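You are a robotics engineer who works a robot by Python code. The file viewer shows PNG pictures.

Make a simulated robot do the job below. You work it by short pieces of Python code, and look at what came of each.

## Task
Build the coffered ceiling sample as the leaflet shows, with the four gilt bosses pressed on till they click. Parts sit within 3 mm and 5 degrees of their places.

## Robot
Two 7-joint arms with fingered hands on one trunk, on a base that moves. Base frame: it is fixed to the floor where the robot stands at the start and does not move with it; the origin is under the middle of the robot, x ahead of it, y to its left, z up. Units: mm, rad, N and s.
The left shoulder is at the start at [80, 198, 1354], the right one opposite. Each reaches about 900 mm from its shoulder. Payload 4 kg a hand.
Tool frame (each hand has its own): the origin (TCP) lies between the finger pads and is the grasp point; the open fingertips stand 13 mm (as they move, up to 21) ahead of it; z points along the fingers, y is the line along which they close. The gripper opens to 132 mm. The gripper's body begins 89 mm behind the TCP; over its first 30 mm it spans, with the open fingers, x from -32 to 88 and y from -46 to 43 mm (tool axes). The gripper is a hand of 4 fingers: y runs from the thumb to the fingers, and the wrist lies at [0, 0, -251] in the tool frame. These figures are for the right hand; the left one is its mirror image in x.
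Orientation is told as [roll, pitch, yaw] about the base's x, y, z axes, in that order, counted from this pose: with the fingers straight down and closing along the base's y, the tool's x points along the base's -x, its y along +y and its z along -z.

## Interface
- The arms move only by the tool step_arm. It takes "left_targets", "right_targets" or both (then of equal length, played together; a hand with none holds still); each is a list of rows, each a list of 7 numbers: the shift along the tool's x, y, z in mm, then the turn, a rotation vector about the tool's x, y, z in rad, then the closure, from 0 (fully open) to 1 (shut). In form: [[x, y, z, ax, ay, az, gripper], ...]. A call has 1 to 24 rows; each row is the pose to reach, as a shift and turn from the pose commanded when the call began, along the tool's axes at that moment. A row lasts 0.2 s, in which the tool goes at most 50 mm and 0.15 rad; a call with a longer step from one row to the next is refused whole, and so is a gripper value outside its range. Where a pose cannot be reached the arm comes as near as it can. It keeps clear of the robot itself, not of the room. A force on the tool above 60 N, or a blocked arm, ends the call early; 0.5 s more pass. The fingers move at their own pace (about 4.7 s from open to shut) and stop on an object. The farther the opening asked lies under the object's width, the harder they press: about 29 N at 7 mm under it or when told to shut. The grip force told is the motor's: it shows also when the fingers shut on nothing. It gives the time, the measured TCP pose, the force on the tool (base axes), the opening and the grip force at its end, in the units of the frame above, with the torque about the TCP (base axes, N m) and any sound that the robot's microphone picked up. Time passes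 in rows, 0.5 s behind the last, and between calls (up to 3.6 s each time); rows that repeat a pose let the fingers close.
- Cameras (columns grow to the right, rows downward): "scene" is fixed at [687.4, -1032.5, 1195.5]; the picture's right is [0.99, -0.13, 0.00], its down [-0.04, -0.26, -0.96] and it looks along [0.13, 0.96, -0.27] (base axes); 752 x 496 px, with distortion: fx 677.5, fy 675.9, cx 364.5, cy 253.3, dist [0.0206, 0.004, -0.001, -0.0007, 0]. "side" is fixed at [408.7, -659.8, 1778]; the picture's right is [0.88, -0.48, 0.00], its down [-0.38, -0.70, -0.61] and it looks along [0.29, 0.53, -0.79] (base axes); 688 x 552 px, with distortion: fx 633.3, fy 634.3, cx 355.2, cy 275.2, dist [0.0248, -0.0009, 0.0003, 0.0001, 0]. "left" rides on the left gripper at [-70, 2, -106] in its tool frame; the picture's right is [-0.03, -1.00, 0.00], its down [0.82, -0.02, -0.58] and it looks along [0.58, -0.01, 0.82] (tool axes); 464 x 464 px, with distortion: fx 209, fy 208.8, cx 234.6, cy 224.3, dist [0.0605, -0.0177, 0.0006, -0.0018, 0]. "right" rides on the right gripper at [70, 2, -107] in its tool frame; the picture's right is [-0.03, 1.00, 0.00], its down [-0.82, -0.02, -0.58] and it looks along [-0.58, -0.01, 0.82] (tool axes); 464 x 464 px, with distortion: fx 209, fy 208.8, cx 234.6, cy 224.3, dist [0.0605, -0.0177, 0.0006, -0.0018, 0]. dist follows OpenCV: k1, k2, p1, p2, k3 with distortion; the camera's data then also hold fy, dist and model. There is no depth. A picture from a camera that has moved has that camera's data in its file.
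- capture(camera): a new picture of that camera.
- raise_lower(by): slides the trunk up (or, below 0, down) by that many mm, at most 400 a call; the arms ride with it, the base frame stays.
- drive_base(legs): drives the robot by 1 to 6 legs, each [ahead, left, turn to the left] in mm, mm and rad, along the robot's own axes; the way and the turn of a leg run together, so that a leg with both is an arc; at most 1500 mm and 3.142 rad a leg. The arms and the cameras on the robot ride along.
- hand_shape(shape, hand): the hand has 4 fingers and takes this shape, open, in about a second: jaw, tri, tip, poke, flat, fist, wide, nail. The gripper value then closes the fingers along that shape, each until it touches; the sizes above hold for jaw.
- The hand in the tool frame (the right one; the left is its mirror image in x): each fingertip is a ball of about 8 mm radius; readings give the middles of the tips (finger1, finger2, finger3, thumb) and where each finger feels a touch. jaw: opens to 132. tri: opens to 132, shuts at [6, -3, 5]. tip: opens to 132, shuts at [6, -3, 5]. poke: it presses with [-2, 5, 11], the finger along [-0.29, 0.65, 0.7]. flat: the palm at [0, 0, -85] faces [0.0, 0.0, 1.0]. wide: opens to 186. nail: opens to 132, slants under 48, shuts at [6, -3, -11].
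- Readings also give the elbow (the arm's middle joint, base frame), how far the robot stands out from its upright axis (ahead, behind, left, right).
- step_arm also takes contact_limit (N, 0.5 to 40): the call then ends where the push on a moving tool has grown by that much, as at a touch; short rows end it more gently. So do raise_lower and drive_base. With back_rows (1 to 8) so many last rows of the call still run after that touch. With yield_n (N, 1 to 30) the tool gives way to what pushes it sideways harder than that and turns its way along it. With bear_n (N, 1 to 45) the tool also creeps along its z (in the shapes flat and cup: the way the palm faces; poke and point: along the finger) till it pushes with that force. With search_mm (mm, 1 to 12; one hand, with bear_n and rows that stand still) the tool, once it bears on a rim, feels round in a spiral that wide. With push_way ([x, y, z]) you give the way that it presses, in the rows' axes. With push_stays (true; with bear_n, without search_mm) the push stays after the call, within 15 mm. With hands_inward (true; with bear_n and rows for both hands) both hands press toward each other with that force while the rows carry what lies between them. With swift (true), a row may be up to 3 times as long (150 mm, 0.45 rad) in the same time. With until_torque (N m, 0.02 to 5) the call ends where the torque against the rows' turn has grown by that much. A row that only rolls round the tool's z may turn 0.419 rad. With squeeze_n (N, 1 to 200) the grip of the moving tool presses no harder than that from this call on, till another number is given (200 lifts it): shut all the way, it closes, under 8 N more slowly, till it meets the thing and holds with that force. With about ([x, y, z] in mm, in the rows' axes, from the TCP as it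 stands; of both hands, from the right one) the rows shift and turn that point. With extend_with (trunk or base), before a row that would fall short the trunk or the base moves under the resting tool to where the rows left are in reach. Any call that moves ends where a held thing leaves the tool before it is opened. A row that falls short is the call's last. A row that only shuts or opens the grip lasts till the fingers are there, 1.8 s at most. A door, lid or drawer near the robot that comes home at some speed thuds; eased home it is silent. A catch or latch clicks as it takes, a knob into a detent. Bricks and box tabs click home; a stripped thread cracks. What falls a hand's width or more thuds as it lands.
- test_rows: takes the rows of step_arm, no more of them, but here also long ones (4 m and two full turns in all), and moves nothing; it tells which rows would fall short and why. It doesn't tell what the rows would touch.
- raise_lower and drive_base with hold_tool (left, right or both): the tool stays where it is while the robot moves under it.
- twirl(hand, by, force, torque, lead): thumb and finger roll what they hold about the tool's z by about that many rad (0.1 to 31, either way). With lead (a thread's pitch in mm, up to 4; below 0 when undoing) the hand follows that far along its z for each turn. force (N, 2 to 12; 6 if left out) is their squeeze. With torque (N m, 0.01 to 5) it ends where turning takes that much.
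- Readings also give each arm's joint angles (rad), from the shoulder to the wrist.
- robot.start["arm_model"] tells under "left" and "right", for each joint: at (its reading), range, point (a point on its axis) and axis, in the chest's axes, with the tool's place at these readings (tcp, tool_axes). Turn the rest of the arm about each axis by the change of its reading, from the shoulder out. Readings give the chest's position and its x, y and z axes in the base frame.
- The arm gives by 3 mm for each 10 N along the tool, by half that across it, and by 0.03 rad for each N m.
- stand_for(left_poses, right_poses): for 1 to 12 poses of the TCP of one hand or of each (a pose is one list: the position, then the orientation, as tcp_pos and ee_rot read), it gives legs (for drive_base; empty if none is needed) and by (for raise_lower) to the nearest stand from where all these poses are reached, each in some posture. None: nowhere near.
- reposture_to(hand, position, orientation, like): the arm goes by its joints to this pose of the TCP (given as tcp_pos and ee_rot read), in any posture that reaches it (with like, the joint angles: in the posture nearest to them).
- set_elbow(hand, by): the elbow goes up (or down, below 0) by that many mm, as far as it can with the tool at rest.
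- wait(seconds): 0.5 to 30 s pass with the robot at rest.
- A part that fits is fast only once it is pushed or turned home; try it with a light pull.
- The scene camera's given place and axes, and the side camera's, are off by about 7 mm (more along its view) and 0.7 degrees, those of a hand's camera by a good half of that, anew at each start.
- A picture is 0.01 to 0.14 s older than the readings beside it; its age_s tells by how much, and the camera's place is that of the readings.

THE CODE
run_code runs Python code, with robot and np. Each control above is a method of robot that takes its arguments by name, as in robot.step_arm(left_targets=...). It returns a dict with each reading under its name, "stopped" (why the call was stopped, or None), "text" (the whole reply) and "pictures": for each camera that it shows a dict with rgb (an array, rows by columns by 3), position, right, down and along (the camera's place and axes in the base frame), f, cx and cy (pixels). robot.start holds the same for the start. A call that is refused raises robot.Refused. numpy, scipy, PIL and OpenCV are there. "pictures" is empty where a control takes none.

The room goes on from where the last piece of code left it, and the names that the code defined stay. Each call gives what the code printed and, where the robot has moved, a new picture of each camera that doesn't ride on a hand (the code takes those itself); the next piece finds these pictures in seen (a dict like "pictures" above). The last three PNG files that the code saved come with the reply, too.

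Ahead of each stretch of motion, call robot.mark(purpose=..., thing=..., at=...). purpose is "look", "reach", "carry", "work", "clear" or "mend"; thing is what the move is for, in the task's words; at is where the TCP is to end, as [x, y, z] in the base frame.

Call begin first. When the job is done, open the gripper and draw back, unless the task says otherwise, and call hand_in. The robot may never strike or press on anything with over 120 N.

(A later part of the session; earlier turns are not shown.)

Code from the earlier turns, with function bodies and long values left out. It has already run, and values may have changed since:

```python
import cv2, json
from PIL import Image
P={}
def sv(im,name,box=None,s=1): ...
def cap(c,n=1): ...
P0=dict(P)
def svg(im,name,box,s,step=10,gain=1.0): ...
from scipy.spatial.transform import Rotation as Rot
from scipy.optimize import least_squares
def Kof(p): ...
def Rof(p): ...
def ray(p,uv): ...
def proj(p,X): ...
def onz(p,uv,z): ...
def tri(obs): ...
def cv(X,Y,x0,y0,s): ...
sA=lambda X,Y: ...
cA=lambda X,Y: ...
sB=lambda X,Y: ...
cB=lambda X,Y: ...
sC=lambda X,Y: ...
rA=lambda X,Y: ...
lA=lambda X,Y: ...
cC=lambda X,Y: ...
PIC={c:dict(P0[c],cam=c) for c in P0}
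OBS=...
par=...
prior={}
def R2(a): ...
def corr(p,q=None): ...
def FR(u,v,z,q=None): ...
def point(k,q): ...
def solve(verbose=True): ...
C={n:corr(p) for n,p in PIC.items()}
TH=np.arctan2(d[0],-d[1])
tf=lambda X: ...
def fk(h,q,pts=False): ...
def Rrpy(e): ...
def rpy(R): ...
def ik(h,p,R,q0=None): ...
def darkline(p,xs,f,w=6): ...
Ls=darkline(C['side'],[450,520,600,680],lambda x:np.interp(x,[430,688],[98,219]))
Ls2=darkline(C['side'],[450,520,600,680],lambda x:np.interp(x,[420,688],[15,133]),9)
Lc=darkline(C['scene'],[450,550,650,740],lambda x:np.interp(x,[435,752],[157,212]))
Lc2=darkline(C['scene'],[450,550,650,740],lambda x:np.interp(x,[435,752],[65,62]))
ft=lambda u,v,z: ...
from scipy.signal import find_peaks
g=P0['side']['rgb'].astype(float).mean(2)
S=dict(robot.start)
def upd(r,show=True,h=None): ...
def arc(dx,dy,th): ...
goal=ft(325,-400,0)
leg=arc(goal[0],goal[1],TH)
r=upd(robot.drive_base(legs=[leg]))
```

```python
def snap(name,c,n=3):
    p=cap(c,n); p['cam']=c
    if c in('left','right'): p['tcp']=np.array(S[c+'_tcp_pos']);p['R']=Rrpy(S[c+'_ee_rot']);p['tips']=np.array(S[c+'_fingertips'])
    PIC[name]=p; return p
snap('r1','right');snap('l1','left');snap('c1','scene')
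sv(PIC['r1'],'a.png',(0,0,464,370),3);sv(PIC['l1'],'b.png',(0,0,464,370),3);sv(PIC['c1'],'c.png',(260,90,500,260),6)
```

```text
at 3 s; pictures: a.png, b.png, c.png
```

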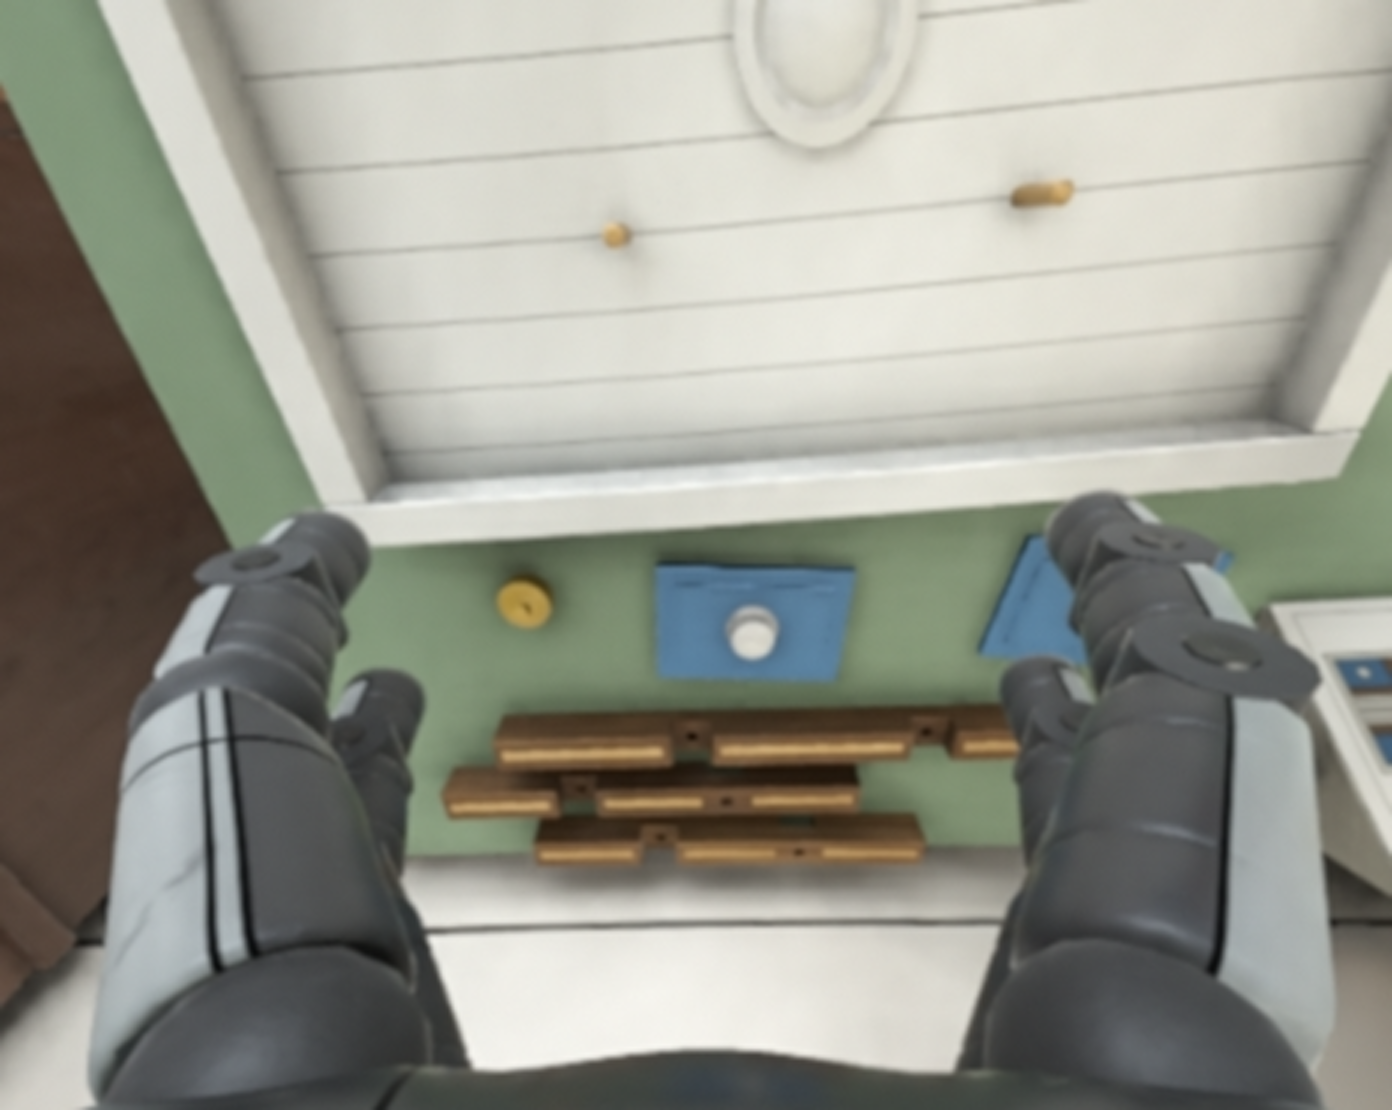

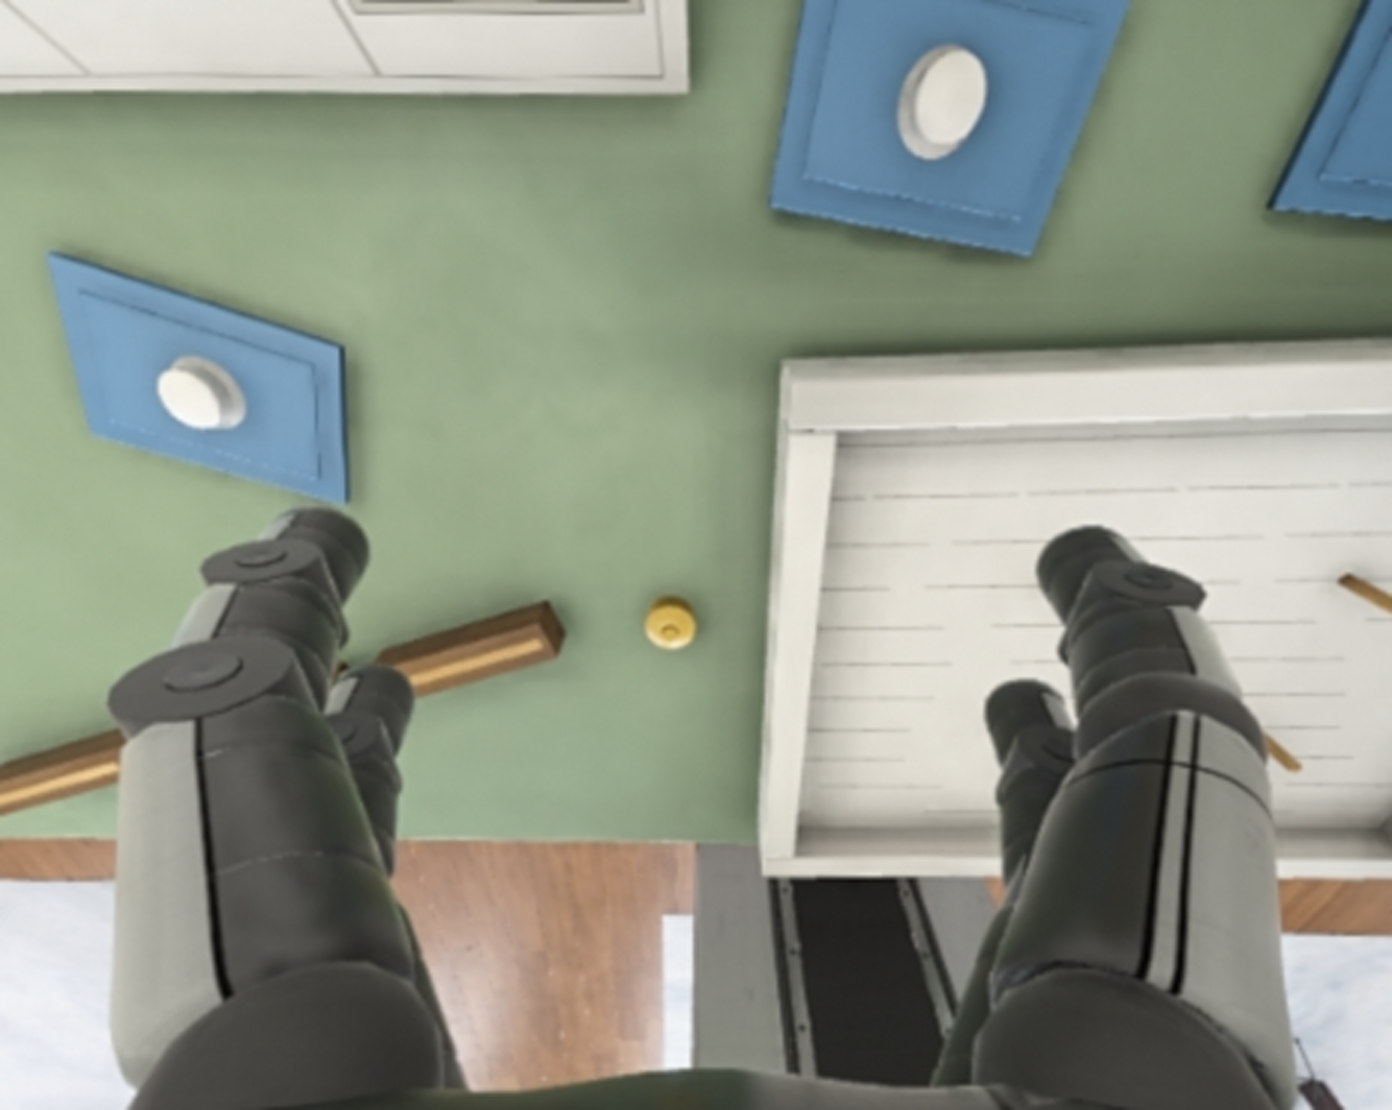

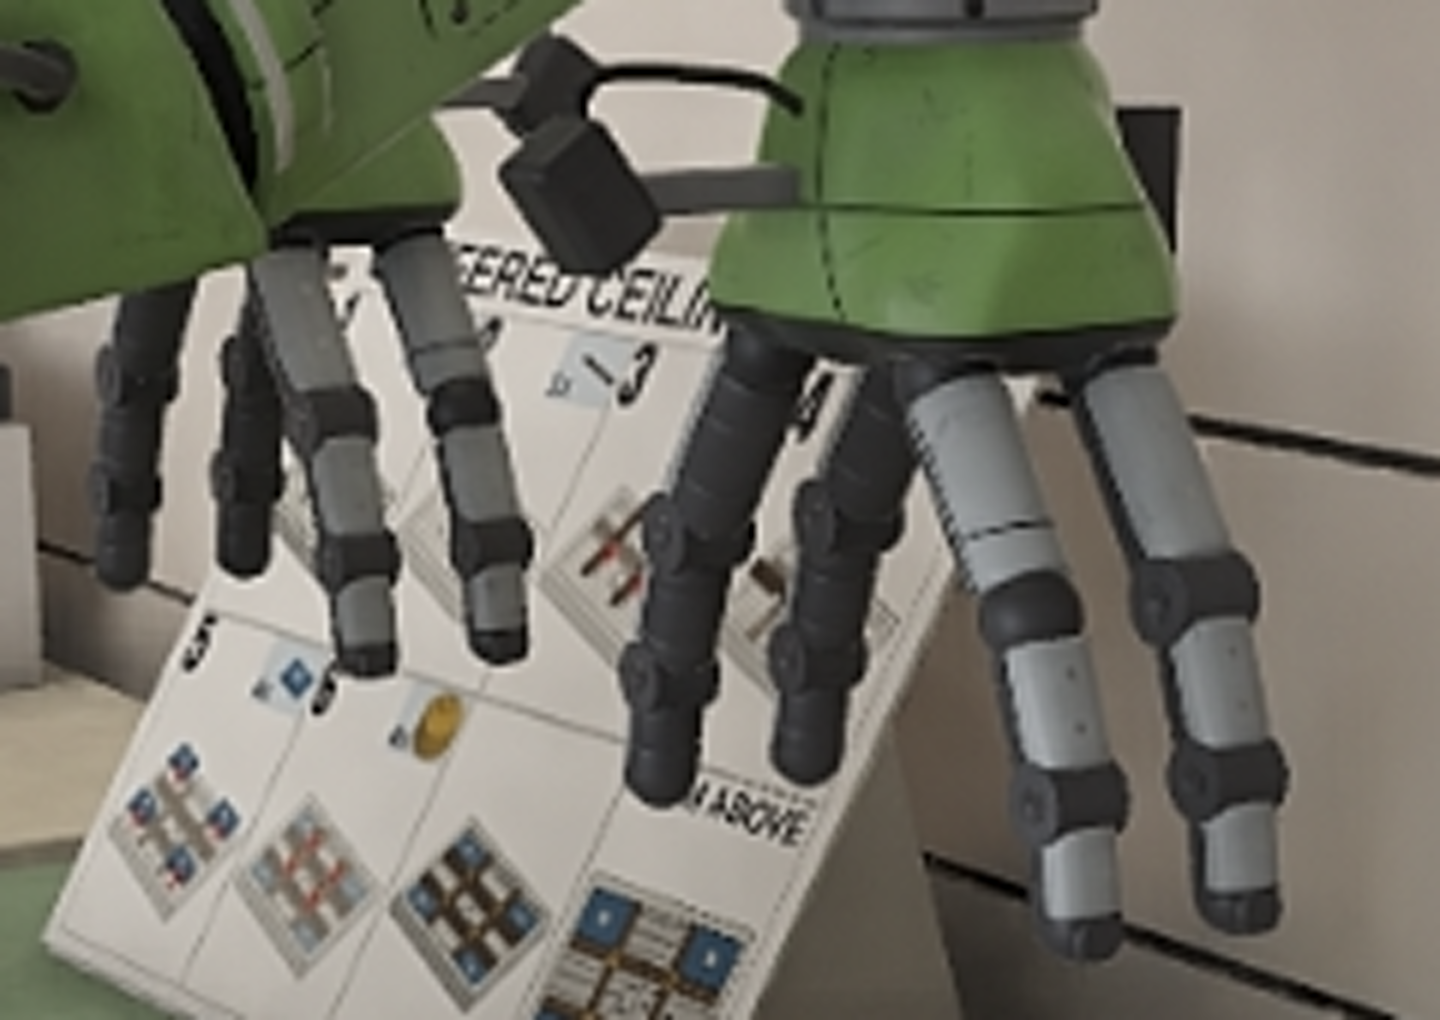

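```python
h3=lambda X,Y:cv(X,Y,0,0,3)
def darkc(p,uv,r=2.5):
    g=p['rgb'].astype(float).mean(2); uv=np.array(uv,float)
    for it in range(3):
        xs,ys=np.meshgrid(np.arange(-r,r+.01,.25),np.arange(-r,r+.01,.25)); m=xs**2+ys**2<=r*r
        v=cv2.remap(g.astype(np.float32),(xs+uv[0]).astype(np.float32),(ys+uv[1]).astype(np.float32),cv2.INTER_CUBIC)
        ring=v[m&(xs**2+ys**2>(.8*r)**2)]; th=(np.percentile(ring,30)*.65+v[m].min()*.35)
        w=np.clip(th-v,0,None)*m; uv=uv+[(w*xs).sum()/w.sum(),(w*ys).sum()/w.sum()]
    return tuple(uv)
for k,uv in {'pegFR_top':(616,236),'pegFL_top':(1062,191),'pegFL_bot':(1021,196),'iFR':(366,503),'iFL':(1313,433),'cFL':(1340,475),'boss4':(521,607),'knob4':(753,638),'A_h2':(693,736),'A_h1':(927,731),'S1_h2':(580,789),'S1_h1':(727,801),'S2_h2':(660,837),'S2_h1':(799,852)}.items(): OBS.append(('r1',k,h3(*uv)))
for k,uv in {'knob3':(950,95),'knob2':(190,398),'boss2':(671,632),'cFL':(793,378),'iFL':(837,431),'iNL':(795,858),'cNL':(764,876),'pegFL_bot':(1347,582),'pegNL_top':(1296,767)}.items(): OBS.append(('l1',k,h3(*uv)))
OBS=[(n,k,darkc(PIC[n],uv,5 if n=='left' else 2.8) if '_h' in k and n!='scene' else uv) for n,k,uv in OBS]
def addnoise(n):
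    for i in range(6): par[f'n_{n}{i}']=0.; prior[f'n_{n}{i}']=(0,.4 if i<3 else .0015)
for n in('left','right','l1','r1'): addnoise(n)
def corr(p,q=None):
    q=q or par; c=p['cam']; d=np.array([q[f'{c}{i}'] for i in range(6)]); R=Rof(p)
    n=p.get('name')
    if f'n_{n}0' in q: d=d+np.array([q[f'n_{n}{i}'] for i in range(6)])
    R_=R@Rot.from_rotvec(d[3:]).as_matrix()
    return dict(p,position=np.array(p['position'])+R@d[:3],right=R_[:,0],down=R_[:,1],along=R_[:,2])
def solve(show=None):
    for n in PIC: PIC[n]['name']=n
    ks=list(par); used=sorted({o[0] for o in OBS}); G={n:[o for o in OBS if o[0]==n] for n in used}; OO=[o for n in used for o in G[n]]
    UV={n:np.array([o[2] for o in G[n]]) for n in used}; names={o[1] for o in OBS}
    def res(x):
        q=dict(zip(ks,x)); PT={k:point(k,q) for k in names}
        r=[((proj(corr(PIC[n],q),np.array([PT[o[1]] for o in G[n]]))-UV[n])/0.3).ravel() for n in used]
        return np.r_[np.concatenate(r),[(q[k]-m)/s for k,(m,s) in prior.items()]]
    s=least_squares(res,[par[k] for k in ks],x_scale='jac',loss='soft_l1',f_scale=1.5,max_nfev=25)
    par.update(zip(ks,s.x)); sd=np.sqrt(np.diag(np.linalg.pinv(s.jac.T@s.jac)))
    print(', '.join(f'{k}={v:.4g}±{e:.1g}' if abs(v)<100 else f'{k}={v:.1f}±{e:.1g}' for k,v,e in zip(ks,s.x,sd) if not k.startswith('n_') and (show is None or k.startswith(show))))
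    e=s.fun[:2*len(OO)].reshape(-1,2)*.3
    print('rms',e.std(),[(o[0],o[1],x) for o,x in zip(OO,e) if np.abs(x).max()>.7])
solve()
def overlay(n,X,name,box,s,p=None):
    p=p or corr(PIC[n]); x0,y0,x1,y1=box
    im=cv2.resize(np.ascontiguousarray(p['rgb'][y0:y1,x0:x1]),None,fx=s,fy=s,interpolation=cv2.INTER_CUBIC)
    for uv in proj(p,np.array(X)):
        c=(int(round((uv[0]-x0+.5)*s-.5)),int(round((uv[1]-y0+.5)*s-.5)))
        if abs(c[0])<5000 and abs(c[1])<5000: cv2.circle(im,c,1,(255,0,0),-1)
    Image.fromarray(im).save(name)
def pose(h): return np.array(S[h+'_tcp_pos']),Rrpy(S[h+'_ee_rot'])
def ball(p,c,r=8,n=24):
    d=c-p['position'];d/=np.linalg.norm(d);a=np.cross(d,p['down']);a/=np.linalg.norm(a);b=np.cross(d,a)
    return [c+r*(np.cos(t)*a+np.sin(t)*b) for t in np.linspace(0,2*np.pi,n,endpoint=False)]
X=[]
for h in('left','right'):
    p_,R_=pose(h)
    for t in S[h+'_fingertips']: X+=ball(corr(PIC['c1']),p_+R_@np.array(t))
overlay('c1',X,'a.png',(260,160,500,260),6)
```

```text
zt=798.3±2, fx=720.4±2, fy=-266.0±2, fa=0.4399±0.002, pu=49.75±0.1, pv=74.74±0.2, ou=157.3±0.4, ov=218.4±0.5, iu=137.7±0.3, iv=199.2±0.4, hf=19.39±0.8, hw=46.64±0.8, hp=55.47±0.8, hb=27.27±0.9, hk=20.76±0.8, hbo=19.17±0.8, Ax=1003.6±2, Ay=-127.9±2, Aa=0.3976±0.005, S1x=1085.4±2, S1y=-205.1±2, S1a=0.3913±0.007, S2x=1113.4±2, S2y=-138.1±2, S2a=0.3679±0.007, Bx=462.2±2, By=201.0±1, Ba=0.7444±0.005, knob1x=578.6±2, knob1y=427.8±2, knob2x=649.5±2, knob2y=230.0±1, knob3x=866.2±2, knob3y=-13.25±1, knob4x=948.2±2, knob4y=-191.6±2, boss1x=344.8±2, boss1y=415.8±2, boss2x=624.0±2, boss2y=-6.803±1, boss3x=1001.0±2, boss3y=80.71±2, boss4x=978.2±2, boss4y=-316.3±2, scene0=-3.219±2, scene1=3.925±2, scene2=1.233±3, scene3=-0.001168±0.0009, scene4=-0.001875±0.002, scene5=0.0118±0.0008, side0=0.7158±2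, side1=-1.049±2, side2=0.624±3, side3=-0.008381±0.002, side4=-0.009755±0.002, side5=-0.001975±0.001, left0=1.301±2, left1=0.6388±2, left2=-0.174±2, left3=0.002835±0.003, left4=-0.005007±0.003, left5=0.0005877±0.002, right0=0.314±2, right1=1.499±2, right2=1.32±2, right3=-0.001083±0.002, right4=-0.001062±0.002, right5=-0.0007963±0.002
rms 9.30060606596156 [('l1', 'iFL', array([-0.14, -0.82])), ('l1', 'cNL', array([ 0.95, -0.01])), ('l1', 'pegFL_bot', array([-98.81,   0.24])), ('l1', 'pegNL_top', array([-89.6 ,   0.66])), ('r1', 'pegFR_top', array([-0.83, -0.29])), ('r1', 'pegFL_top', array([0.75, 0.28])), ('r1', 'boss4', array([0.32, 1.66])), ('r1', 'knob4', array([-0.04,  0.76])), ('right', 'cNL', array([-0.11, -1.36])), ('right', 'boss2', array([0.49, 1.33])), ('scene', 'iNL', array([-0.78, -0.07])), ('side', 'cNL', array([ 0.11, -0.83]))]
at 3 s; pictures: a.png
```

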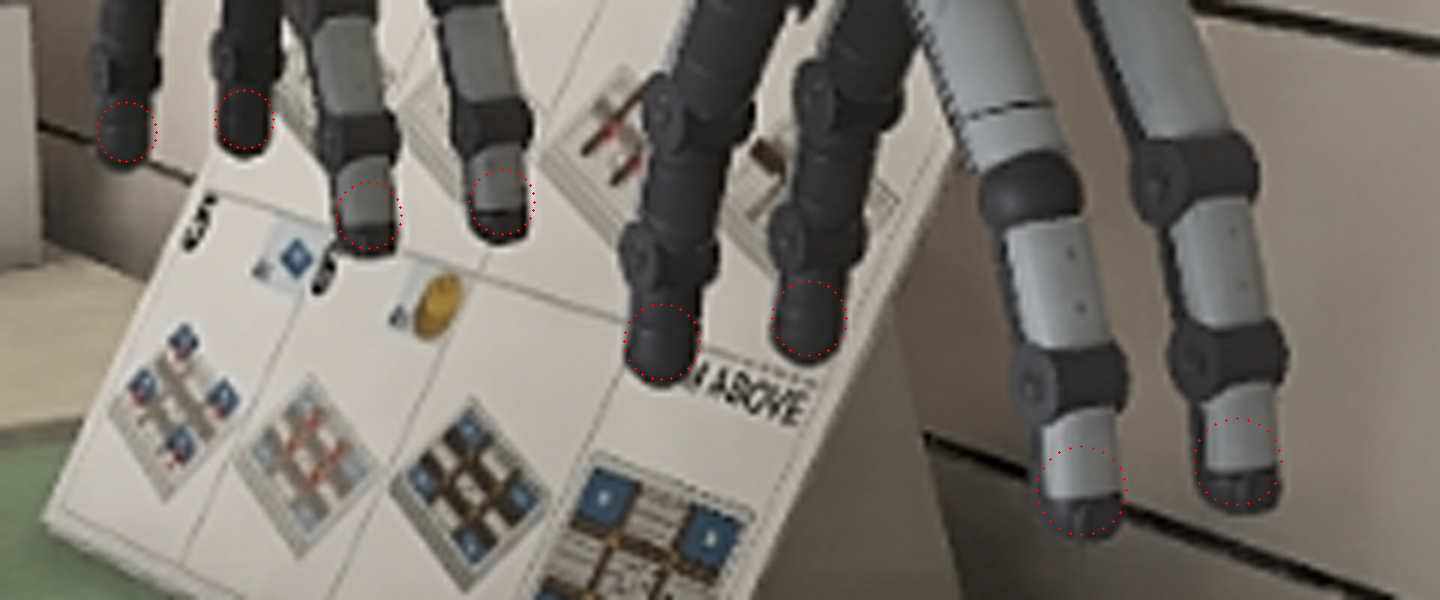

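```python
OBS=[(n,{'pegFL_bot':'pegFR_bot','pegNL_top':'pegNR_top'}.get(k,k) if n=='l1' else k,uv) for n,k,uv in OBS if not (k.startswith('boss') and n in('r1','right')) and (n,k)!=('right','cNL')]
FIX={}
for h in('left','right'):
    p_,R_=pose(h)
    for i in (0,2):
        X=p_+R_@np.array(S[h+'_fingertips'][i]); FIX[f'fix{h}{i}']=X
        OBS.append(('c1',f'fix{h}{i}',tuple(proj(corr(PIC['c1']),X)+[-.3 if h=='left' else -.1,1.0])))
_point=point
def point(k,q): return FIX[k] if k in FIX else _point(k,q)
solve(('zt','f','A','S','h','right'))
from scipy.ndimage import gaussian_filter1d
GR={'left':0.,'right':0.}
def gw(w): return float(np.clip(1-w/132,0,1))
def plan(h,wps,g=None,v=42,w=.135,blend=12,gfrom=0.,start=None):
    """wps: (pos,R) list -> smooth rows"""
    p0,Rs=start or pose(h); W=[(p0,Rs)]+[(np.array(p,float),R) for p,R in wps]; D=[]
    for (a,Ra),(b,Rb) in zip(W,W[1:]):
        rv=Rot.from_matrix(Ra.T@Rb).as_rotvec(); n=max(1,int(max(np.linalg.norm(b-a),np.linalg.norm(rv)*v/w)))
        for t in np.arange(n)/n:
            qq=Rot.from_matrix(Rs.T@Ra@Rot.from_rotvec(rv*t).as_matrix()).as_quat()
            if D and qq@D[-1][3:]<0: qq=-qq
            D.append(np.r_[a+(b-a)*t,qq])
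    qq=Rot.from_matrix(Rs.T@W[-1][1]).as_quat(); D.append(np.r_[W[-1][0],qq if qq@D[-1][3:]>0 else -qq]); D=np.array(D)
    if len(W)>2:
        k=4*blend; D=np.vstack([np.tile(D[0],(k,1)),D,np.tile(D[-1],(k,1))]); D=gaussian_filter1d(D,blend,axis=0,mode='nearest')
    ds=np.maximum(np.linalg.norm(np.diff(D[:,:3],axis=0),axis=1),2*np.linalg.norm(np.diff(D[:,3:],axis=0),axis=1)*v/w)+1e-9; s=np.r_[0,np.cumsum(ds)]
    for n in range(2,80):
        i=np.arange(n); wt=np.minimum(1,np.minimum((i+1)/2.5,(n-i)/3.5))
        if s[-1]*wt.max()/wt.sum()<=v*wt.max(): break
    ss=np.cumsum(wt)/wt.sum()*s[-1]; rows=[]
    for j,x in enumerate(ss):
        d=np.array([np.interp(x,s,D[:,c]) for c in range(7)])
        rows.append([*map(float,Rs.T@(d[:3]-p0)),*map(float,Rot.from_quat(d[3:]).as_rotvec()),GR[h] if (g is None or x<gfrom) else g])
    return rows
def rebase(rows,b):
    Rb=Rot.from_rotvec(b[3:6]); return [[*map(float,Rb.inv().apply(np.array(r[:3])-b[:3])),*map(float,(Rb.inv()*Rot.from_rotvec(r[3:6])).as_rotvec()),r[6]] for r in rows]
def play(show=True,left=None,right=None,**kw):
    RR={h:x for h,x in(('left',left),('right',right)) if x}; n=max(map(len,RR.values())); RR={h:x+[x[-1]]*(n-len(x)) for h,x in RR.items()}
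    while True:
        r=robot.step_arm(**{h+'_targets':x[:24] for h,x in RR.items()},**kw); last=n<=24 or r['stopped']
        for h,x in RR.items(): GR[h]=x[:24][-1][6]
        upd(r,show and last,list(RR)[0] if len(RR)==1 else None)
        if last: return r
        RR={h:rebase(x[24:],x[23]) for h,x in RR.items()}; n-=24
def test(h,rows):
    if len(rows)>24: rows=[rows[int(round(i))] for i in np.linspace(0,len(rows)-1,24)]
    t=robot.test_rows(**{h+'_targets':rows})['text']; print(len(rows),t); return t
Ry=lambda y:Rrpy([0,0,y])
pA=np.array([par['Ax'],par['Ay'],872]); rows=plan('right',[(pA+[-15,-6,35],Ry(par['Aa']+np.pi/2-.08)),(pA,Ry(par['Aa']+np.pi/2))],g=gw(31))
test('right',rows)
```

```text
zt=799.3±0.8, fx=720.5±0.5, fy=-266.0±1, fa=0.4389±0.001, hf=19.37±0.8, hw=46.54±0.8, hp=55.34±0.8, hb=27.2±0.9, hk=20.62±0.8, hbo=19.28±0.8, Ax=1004.4±0.6, Ay=-127.9±1, Aa=0.3968±0.005, S1x=1086.4±0.7, S1y=-205.3±1, S1a=0.3897±0.007, S2x=1114.6±0.7, S2y=-138.2±1, S2a=0.3662±0.007, right0=0.3571±1, right1=1.811±0.9, right2=0.5246±0.9, right3=-0.002098±0.002, right4=-0.001573±0.002, right5=-4.425e-05±0.002
rms 0.2941791426934672 [('l1', 'pegFR_bot', array([-0.16, -1.31])), ('r1', 'pegFR_top', array([-0.92, -0.25])), ('r1', 'pegFL_top', array([0.82, 0.2 ])), ('r1', 'knob4', array([-0.01,  0.9 ])), ('scene', 'iNL', array([-0.83,  0.01])), ('side', 'cFR', array([-0.04, -0.79]))]
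14 every row is in reach
right fingertips at the last pose, as now bent (base frame): [[940.0, -173.0, 870.0], [926.0, -140.0, 869.0], [1063.0, -83.0, 870.0], [1077.0, -116.0, 870.0]]
at 3 s; pictures: scene, side
```

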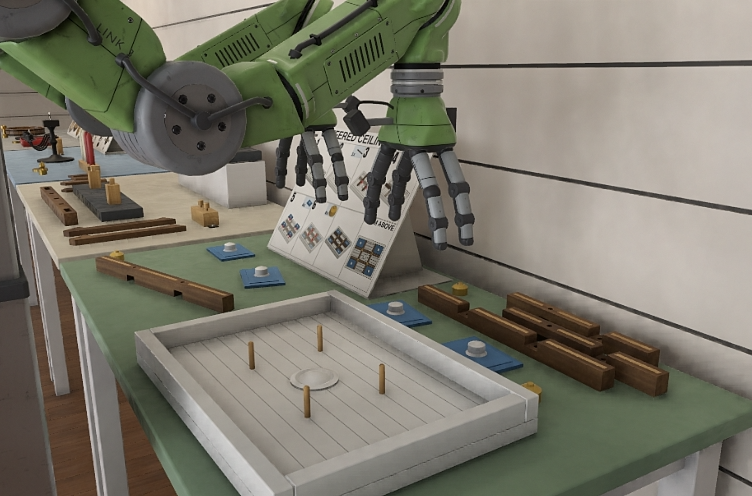

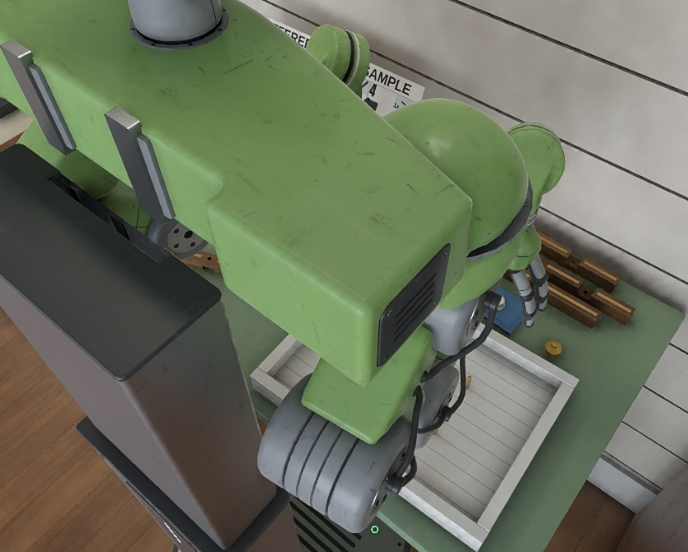

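```python
robot.mark(purpose='reach',thing='long beam with notches up',at=[1004,-128,819])
rows=plan('right',[(pA+[-15,-6,35],Ry(par['Aa']+np.pi/2-.08)),(pA,Ry(par['Aa']+np.pi/2))],g=gw(31),w=.115,v=36)
r=play(right=rows); print(S['right_fingertips'],S['right_joint angles'],S['chest position'])
snap('r2','right'); sv(PIC['r2'],'a.png',(0,0,464,370),3)
snap('c2','scene'); sv(PIC['c2'],'b.png',(410,200,690,400),5)
```

```text
right pos [1001.4, -127.8, 873.8] tf [ 874.92 -503.63] rot [-0.001, 0.001, 1.964] F [0.0, 0.0, -0.6] T [-0.04, -0.01, 0.0] w 30.7 0.1
t 6.7 stopped None {"right joints allow a turn about the tool's z of": [3.665, -2.618]}
[[18.1, 22.2, 4.4], [-18.1, 22.7, 5.0], [-17.8, -23.2, 5.3], [17.7, -23.5, 5.0]] [-0.204, 0.054, 0.955, 0.677, 2.438, 2.073, -0.497] [457.8, -244.3, 1353.7]
at 7 s; pictures: scene, side, a.png, b.png
```

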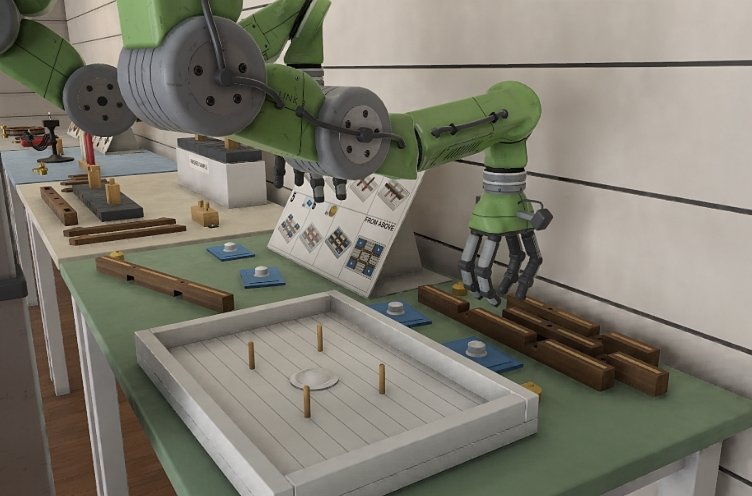

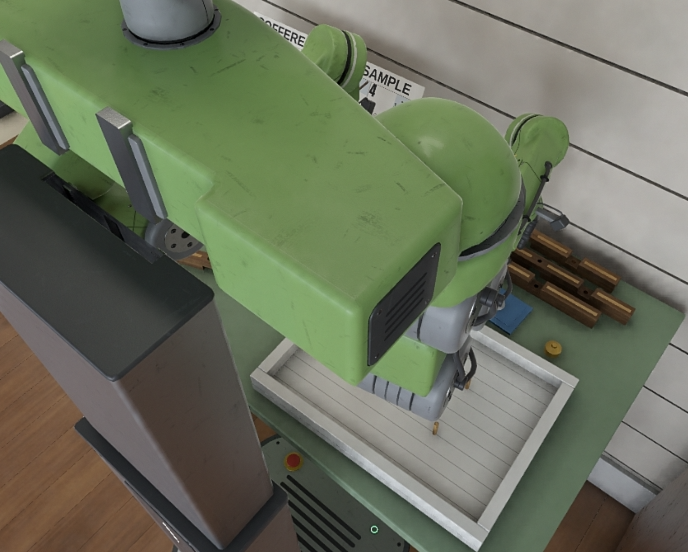

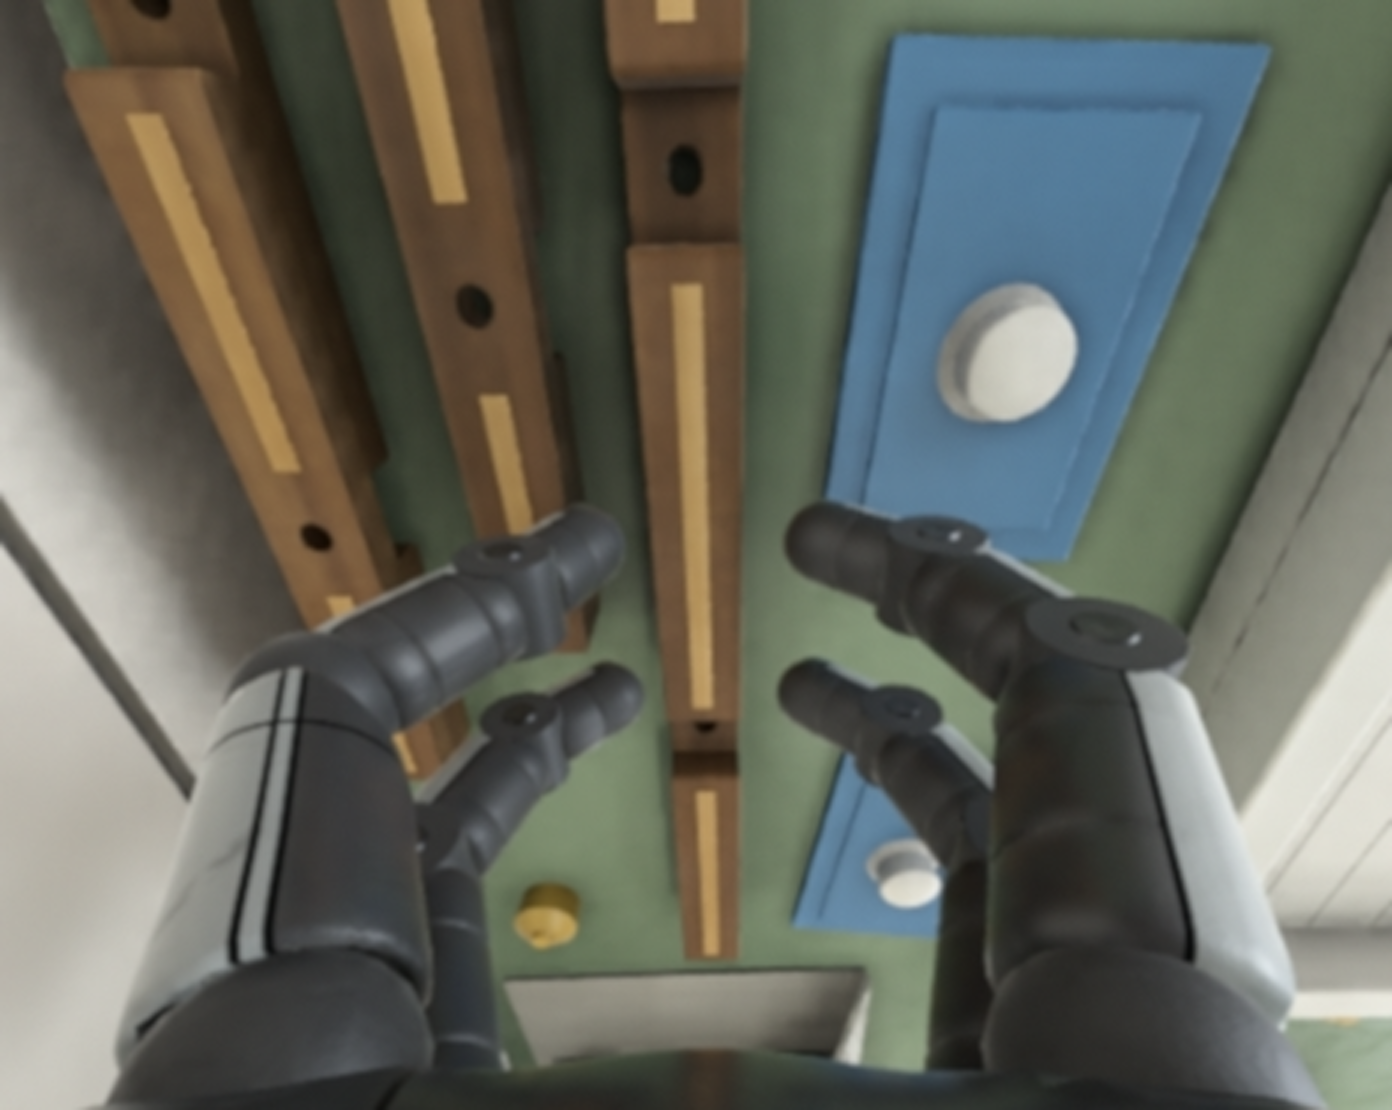

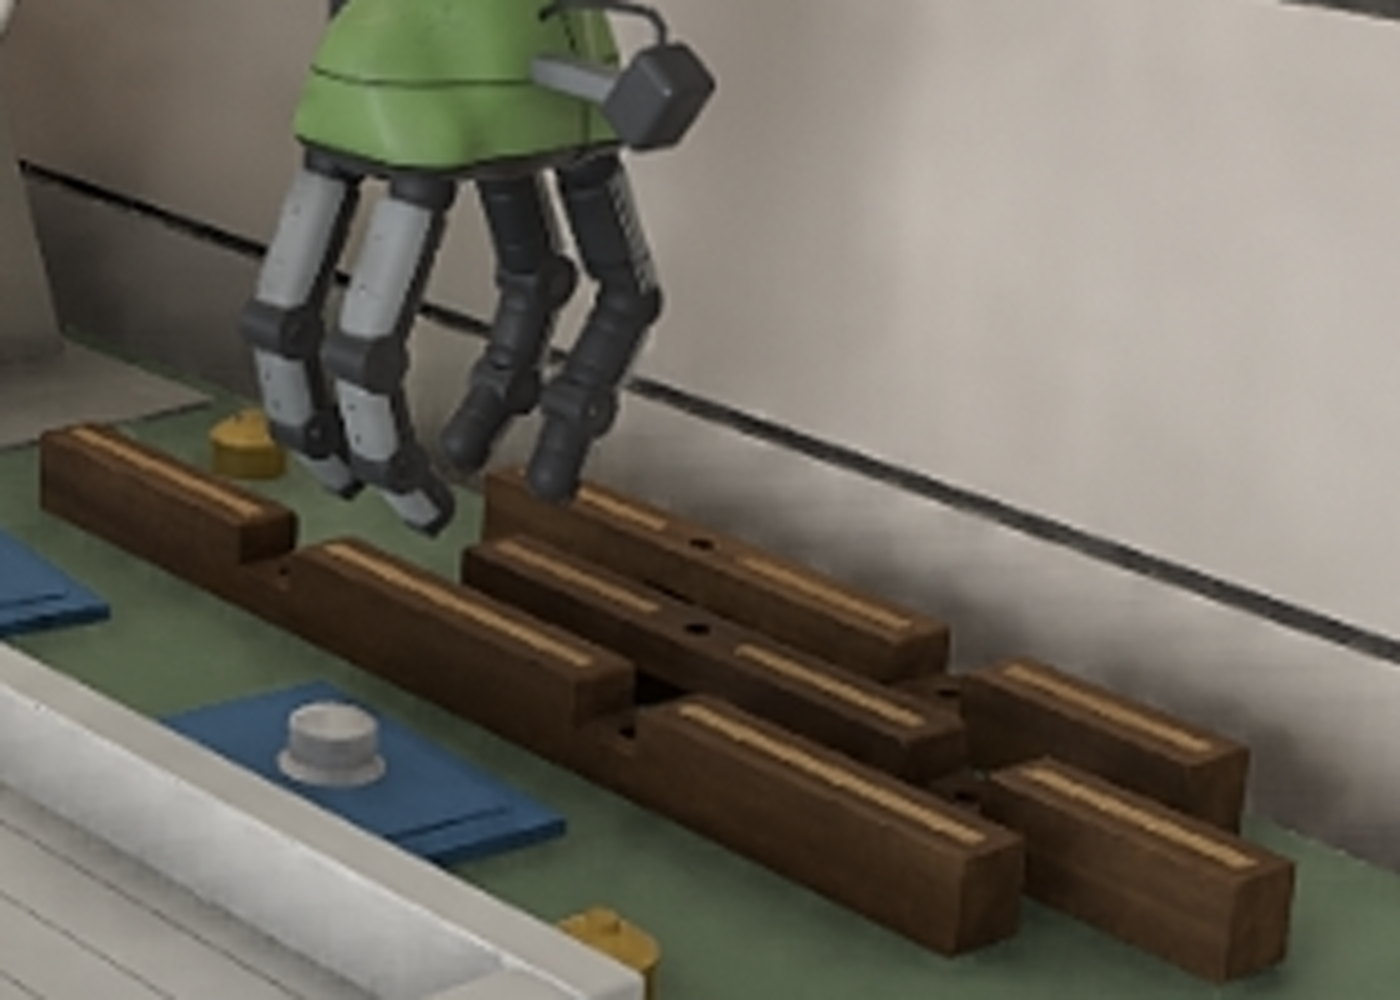

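```python
par.update(sg=14.,Lh=194.,Sh=133.)
_point2=point
def bpt(b,h,q):
    # beam-local point: x across, y along (+ = h1 side), z up from its underside
    s=1 if h[1]=='1' else -1; l=q['pv'] if b in'AB' else q['pu']
    if h[0]=='h': return np.array([0,s*l,q['hb']/(2 if (b=='A' or (b[0]=='S' and s<0)) else 1)])
    y={'i':l-q['sg'],'o':l+q['sg'],'e':q['Lh'] if b in'AB' else q['Sh']}[h[0]]
    return np.array([0,s*y,q['hb']+.2])
def point(k,q):
    if k[0] in 'ABS' and '_' in k:
        b,h=k.split('_'); return np.array([q[b+'x'],q[b+'y'],q['zt']])+R2(q[b+'a'])@bpt(b,h,q)
    return _point2(k,q)
addnoise('r2')
for k,uv in {'A_h2':(685,170),'S1_h1':(475,306),'S2_h1':(317,538),'A_i2':(686,285),'A_o2':(676,21),'A_i1':(702,709),'A_o1':(706,792),'A_e1':(711,954),'S1_i1':(450,203),'S1_o1':(493,396),'S2_i2':(143,115),'S2_i1':(288,472),'S2_o1':(339,598),'knob4':(1023,363),'knob3':(910,887),'boss3':(541,939)}.items(): OBS.append(('r2',k,h3(*uv)))
for k,uv in {'A_e1':(277,174),'A_o1':(486,290),'A_i1':(564,336),'A_i2':(823,483),'A_o2':(908,533),'A_e2':(1163,677),'S1_e1':(684,300),'S1_o1':(835,382),'S1_i1':(910,427),'S1_i2':(1071,512),'S1_o2':(1160,564),'S1_e2':(1330,658),'S2_e1':(646,160),'S2_o1':(790,236),'S2_i1':(863,281),'S2_i2':(1015,361),'S2_o2':(1098,410),'S2_e2':(1258,498)}.items(): OBS.append(('side',k,sB(*uv)))
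solve(('zt','f','A','S','h','right','sg','Lh','p'))
p=corr(PIC['r2']); p_,R_=pose('right'); zt=par['zt']
toA=lambda X:R2(-par['Aa'])@(X-[par['Ax'],par['Ay'],zt])
for uv in[(629,246),(744,246),(668,720),(738,720),(607,20),(748,20),(524,400),(437,400),(586,650),(687,959),(738,959),(668,170),(702,170),(685,145),(685,196)]: print(uv,toA(onz(p,h3(*uv),zt+par['hb']/(2 if uv[1] in(170,145,196) else 1))))
print('tcp',toA(p_))
def onx(p,uv,x):
    o,d=ray(p,uv); o=p['R'].T@(o-p['tcp']); d=p['R'].T@d; return o+d*(x-o[0])/d[0]
for uv,x in[((505,552),27),((938,534),27),((1105,630),28),((520,712),-9),((903,708),-9),((588,542),18),((824,539),18),((613,690),-18),((808,687),-18),((1187,640),28)]: print(uv,onx(p,h3(*uv),x))
```

```text
zt=798.3±0.6, fx=720.1±0.4, fy=-266.4±0.6, fa=0.439±0.001, pu=49.79±0.1, pv=75±0.1, hf=20.5±0.6, hw=47.69±0.6, hp=56.51±0.6, hb=28.29±0.6, hk=21.5±0.6, hbo=20.3±0.6, Ax=1004.7±0.4, Ay=-127.9±0.6, Aa=0.3939±0.002, S1x=1086.1±0.5, S1y=-205.6±0.8, S1a=0.3957±0.003, S2x=1114.8±0.6, S2y=-138.1±0.7, S2a=0.3743±0.003, right0=0.333±0.6, right1=1.847±0.7, right2=-0.8502±0.8, right3=-0.00153±0.001, right4=-0.002907±0.002, right5=-0.0002317±0.001, sg=17.87±0.1, Lh=194.2±0.5, Sh=133.7±0.4
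rms 0.37890672183782503 [('l1', 'pegFR_bot', array([-0.14, -1.29])), ('l1', 'pegNR_top', array([0.81, 0.34])), ('r1', 'pegFR_top', array([-1.09, -0.19])), ('r1', 'pegFL_top', array([0.75, 0.23])), ('r2', 'A_i2', array([ 0.11, -1.8 ])), ('r2', 'A_o2', array([0.07, 2.2 ])), ('r2', 'A_o1', array([-0.09, -0.91])), ('r2', 'S1_i1', array([-0.18, -1.81])), ('r2', 'S1_o1', array([0.33, 0.78])), ('r2', 'S2_i1', array([-0.02, -0.74])), ('r2', 'S2_o1', array([0.56, 0.71])), ('scene', 'iNL', array([-0.79,  0.05])), ('scene', 'A_h1', array([0.96, 0.14])), ('side', 'cFR', array([ 0.15, -0.78])), ('side', 'cNL', array([-0.1, -0.7])), ('side', 'S1_i1', array([1.14, 0.24])), ('side', 'S2_i2', array([-0.72,  0.16]))]
(629, 246) [ 11.32 -62.97  28.29]
(744, 246) [-11.92 -62.42  28.29]
(668, 720) [11.32 61.49 28.29]
(738, 720) [-11.18  61.98  28.29]
(607, 20) [ 11.78 -94.08  28.29]
(748, 20) [-12.32 -93.48  28.29]
(524, 400) [ 38.46 -34.8   28.29]
(437, 400) [ 58.3  -35.03  28.29]
(586, 650) [33.96 34.08 28.29]
(687, 959) [ 10.98 198.12  28.29]
(738, 959) [-11.57 198.5   28.29]
(668, 170) [  3.37 -75.08  14.15]
(702, 170) [ -3.69 -74.91  14.15]
(685, 145) [ -0.35 -78.85  14.15]
(685, 196) [  0.05 -70.83  14.15]
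tcp [-3.03  1.4  75.49]
(505, 552) [ 27.   -31.4  -15.81]
(938, 534) [ 27.    37.74 -12.57]
(1105, 630) [ 28.    47.55 -44.16]
(520, 712) [ -9.   -37.27 -11.43]
(903, 708) [ -9.    37.92 -12.23]
(588, 542) [ 18.   -23.3    8.42]
(824, 539) [18.   23.27  7.39]
(613, 690) [-18.   -22.26   7.34]
(808, 687) [-18.    22.63   7.17]
(1187, 640) [ 28.    55.19 -46.66]
at 7 s; pictures: none, as the robot has not moved
```

```python
OBS=[(n,k+'s' if (n=='side' and '_' in k and k[0] in 'ABS' and k.split('_')[1][0] in 'ioe' and not k.endswith('s')) else k,uv) for n,k,uv in OBS if (n,k) not in(('l1','pegFR_bot'),('scene','A_h1'))]
par['sb']=1.
def bpt(b,h,q):
    s=1 if h[1]=='1' else -1; l=q['pv'] if b in'AB' else q['pu']
    if h[0]=='h': return np.array([0,s*l,q['hb']/(2 if (b=='A' or (b[0]=='S' and s<0)) else 1)])
    e=q['sb'] if h.endswith('s') else 0
    y={'i':l-q['sg']-e,'o':l+q['sg']+e,'e':(q['Lh'] if b in'AB' else q['Sh'])-e}[h[0]]
    return np.array([0,s*y,q['hb']+.2])
solve(('zt','f','A','S','h','right','sg','sb','Lh','p'))
X=[];X2=[]
for t in S['right_fingertips']: X+=ball(corr(PIC['r2']),p_+R_@np.array(t)); X2+=ball(corr(PIC['c2']),p_+R_@np.array(t))
def beamedges(b,q=None,w=12):
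    q=q or par; L=198 if b in'AB' else 137; o=[]
    for y in np.linspace(-L,L,80): o+=[[w,y,q['hb']],[-w,y,q['hb']]]
    for x in np.linspace(-w,w,8): o+=[[x,L,q['hb']],[x,-L,q['hb']]]
    return list(np.array([q[b+'x'],q[b+'y'],q['zt']])+np.array(o)@R2(q[b+'a']).T)
E=beamedges('A')+beamedges('S1')+beamedges('S2')
overlay('r2',X+E,'a.png',(90,60,330,330),5)
overlay('c2',X2+E,'b.png',(410,250,690,400),5)
```

```text
zt=798.2±0.7, fx=720.1±0.4, fy=-266.4±0.6, fa=0.439±0.001, pu=49.82±0.1, pv=74.97±0.1, hf=20.52±0.6, hw=47.8±0.6, hp=56.66±0.6, hb=28.41±0.6, hk=21.59±0.6, hbo=20.42±0.6, Ax=1004.9±0.4, Ay=-128.0±0.6, Aa=0.3937±0.002, S1x=1086.1±0.5, S1y=-205.7±0.8, S1a=0.3953±0.003, S2x=1114.8±0.6, S2y=-138.1±0.7, S2a=0.3746±0.003, right0=0.2186±0.6, right1=1.801±0.7, right2=-0.8239±0.8, right3=-0.001567±0.001, right4=-0.002768±0.002, right5=-0.00016±0.001, sg=18±0.2, Lh=194.0±0.6, Sh=133.4±0.5, sb=-0.284±0.3
rms 0.36125417132770543 [('r1', 'pegFR_top', array([-1.02, -0.18])), ('r1', 'pegFL_top', array([0.79, 0.24])), ('r2', 'A_i2', array([ 0.12, -1.55])), ('r2', 'A_o2', array([0.07, 1.77])), ('r2', 'A_o1', array([-0.13, -0.79])), ('r2', 'S1_i1', array([-0.2 , -2.11])), ('r2', 'S1_o1', array([0.39, 1.01])), ('r2', 'S2_i1', array([-0.08, -0.91])), ('r2', 'S2_o1', array([0.64, 0.88])), ('scene', 'iNL', array([-0.79,  0.04])), ('side', 'cFR', array([ 0.12, -0.79])), ('side', 'S1_i1s', array([1.04, 0.19]))]
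at 7 s; pictures: a.png, b.png
```

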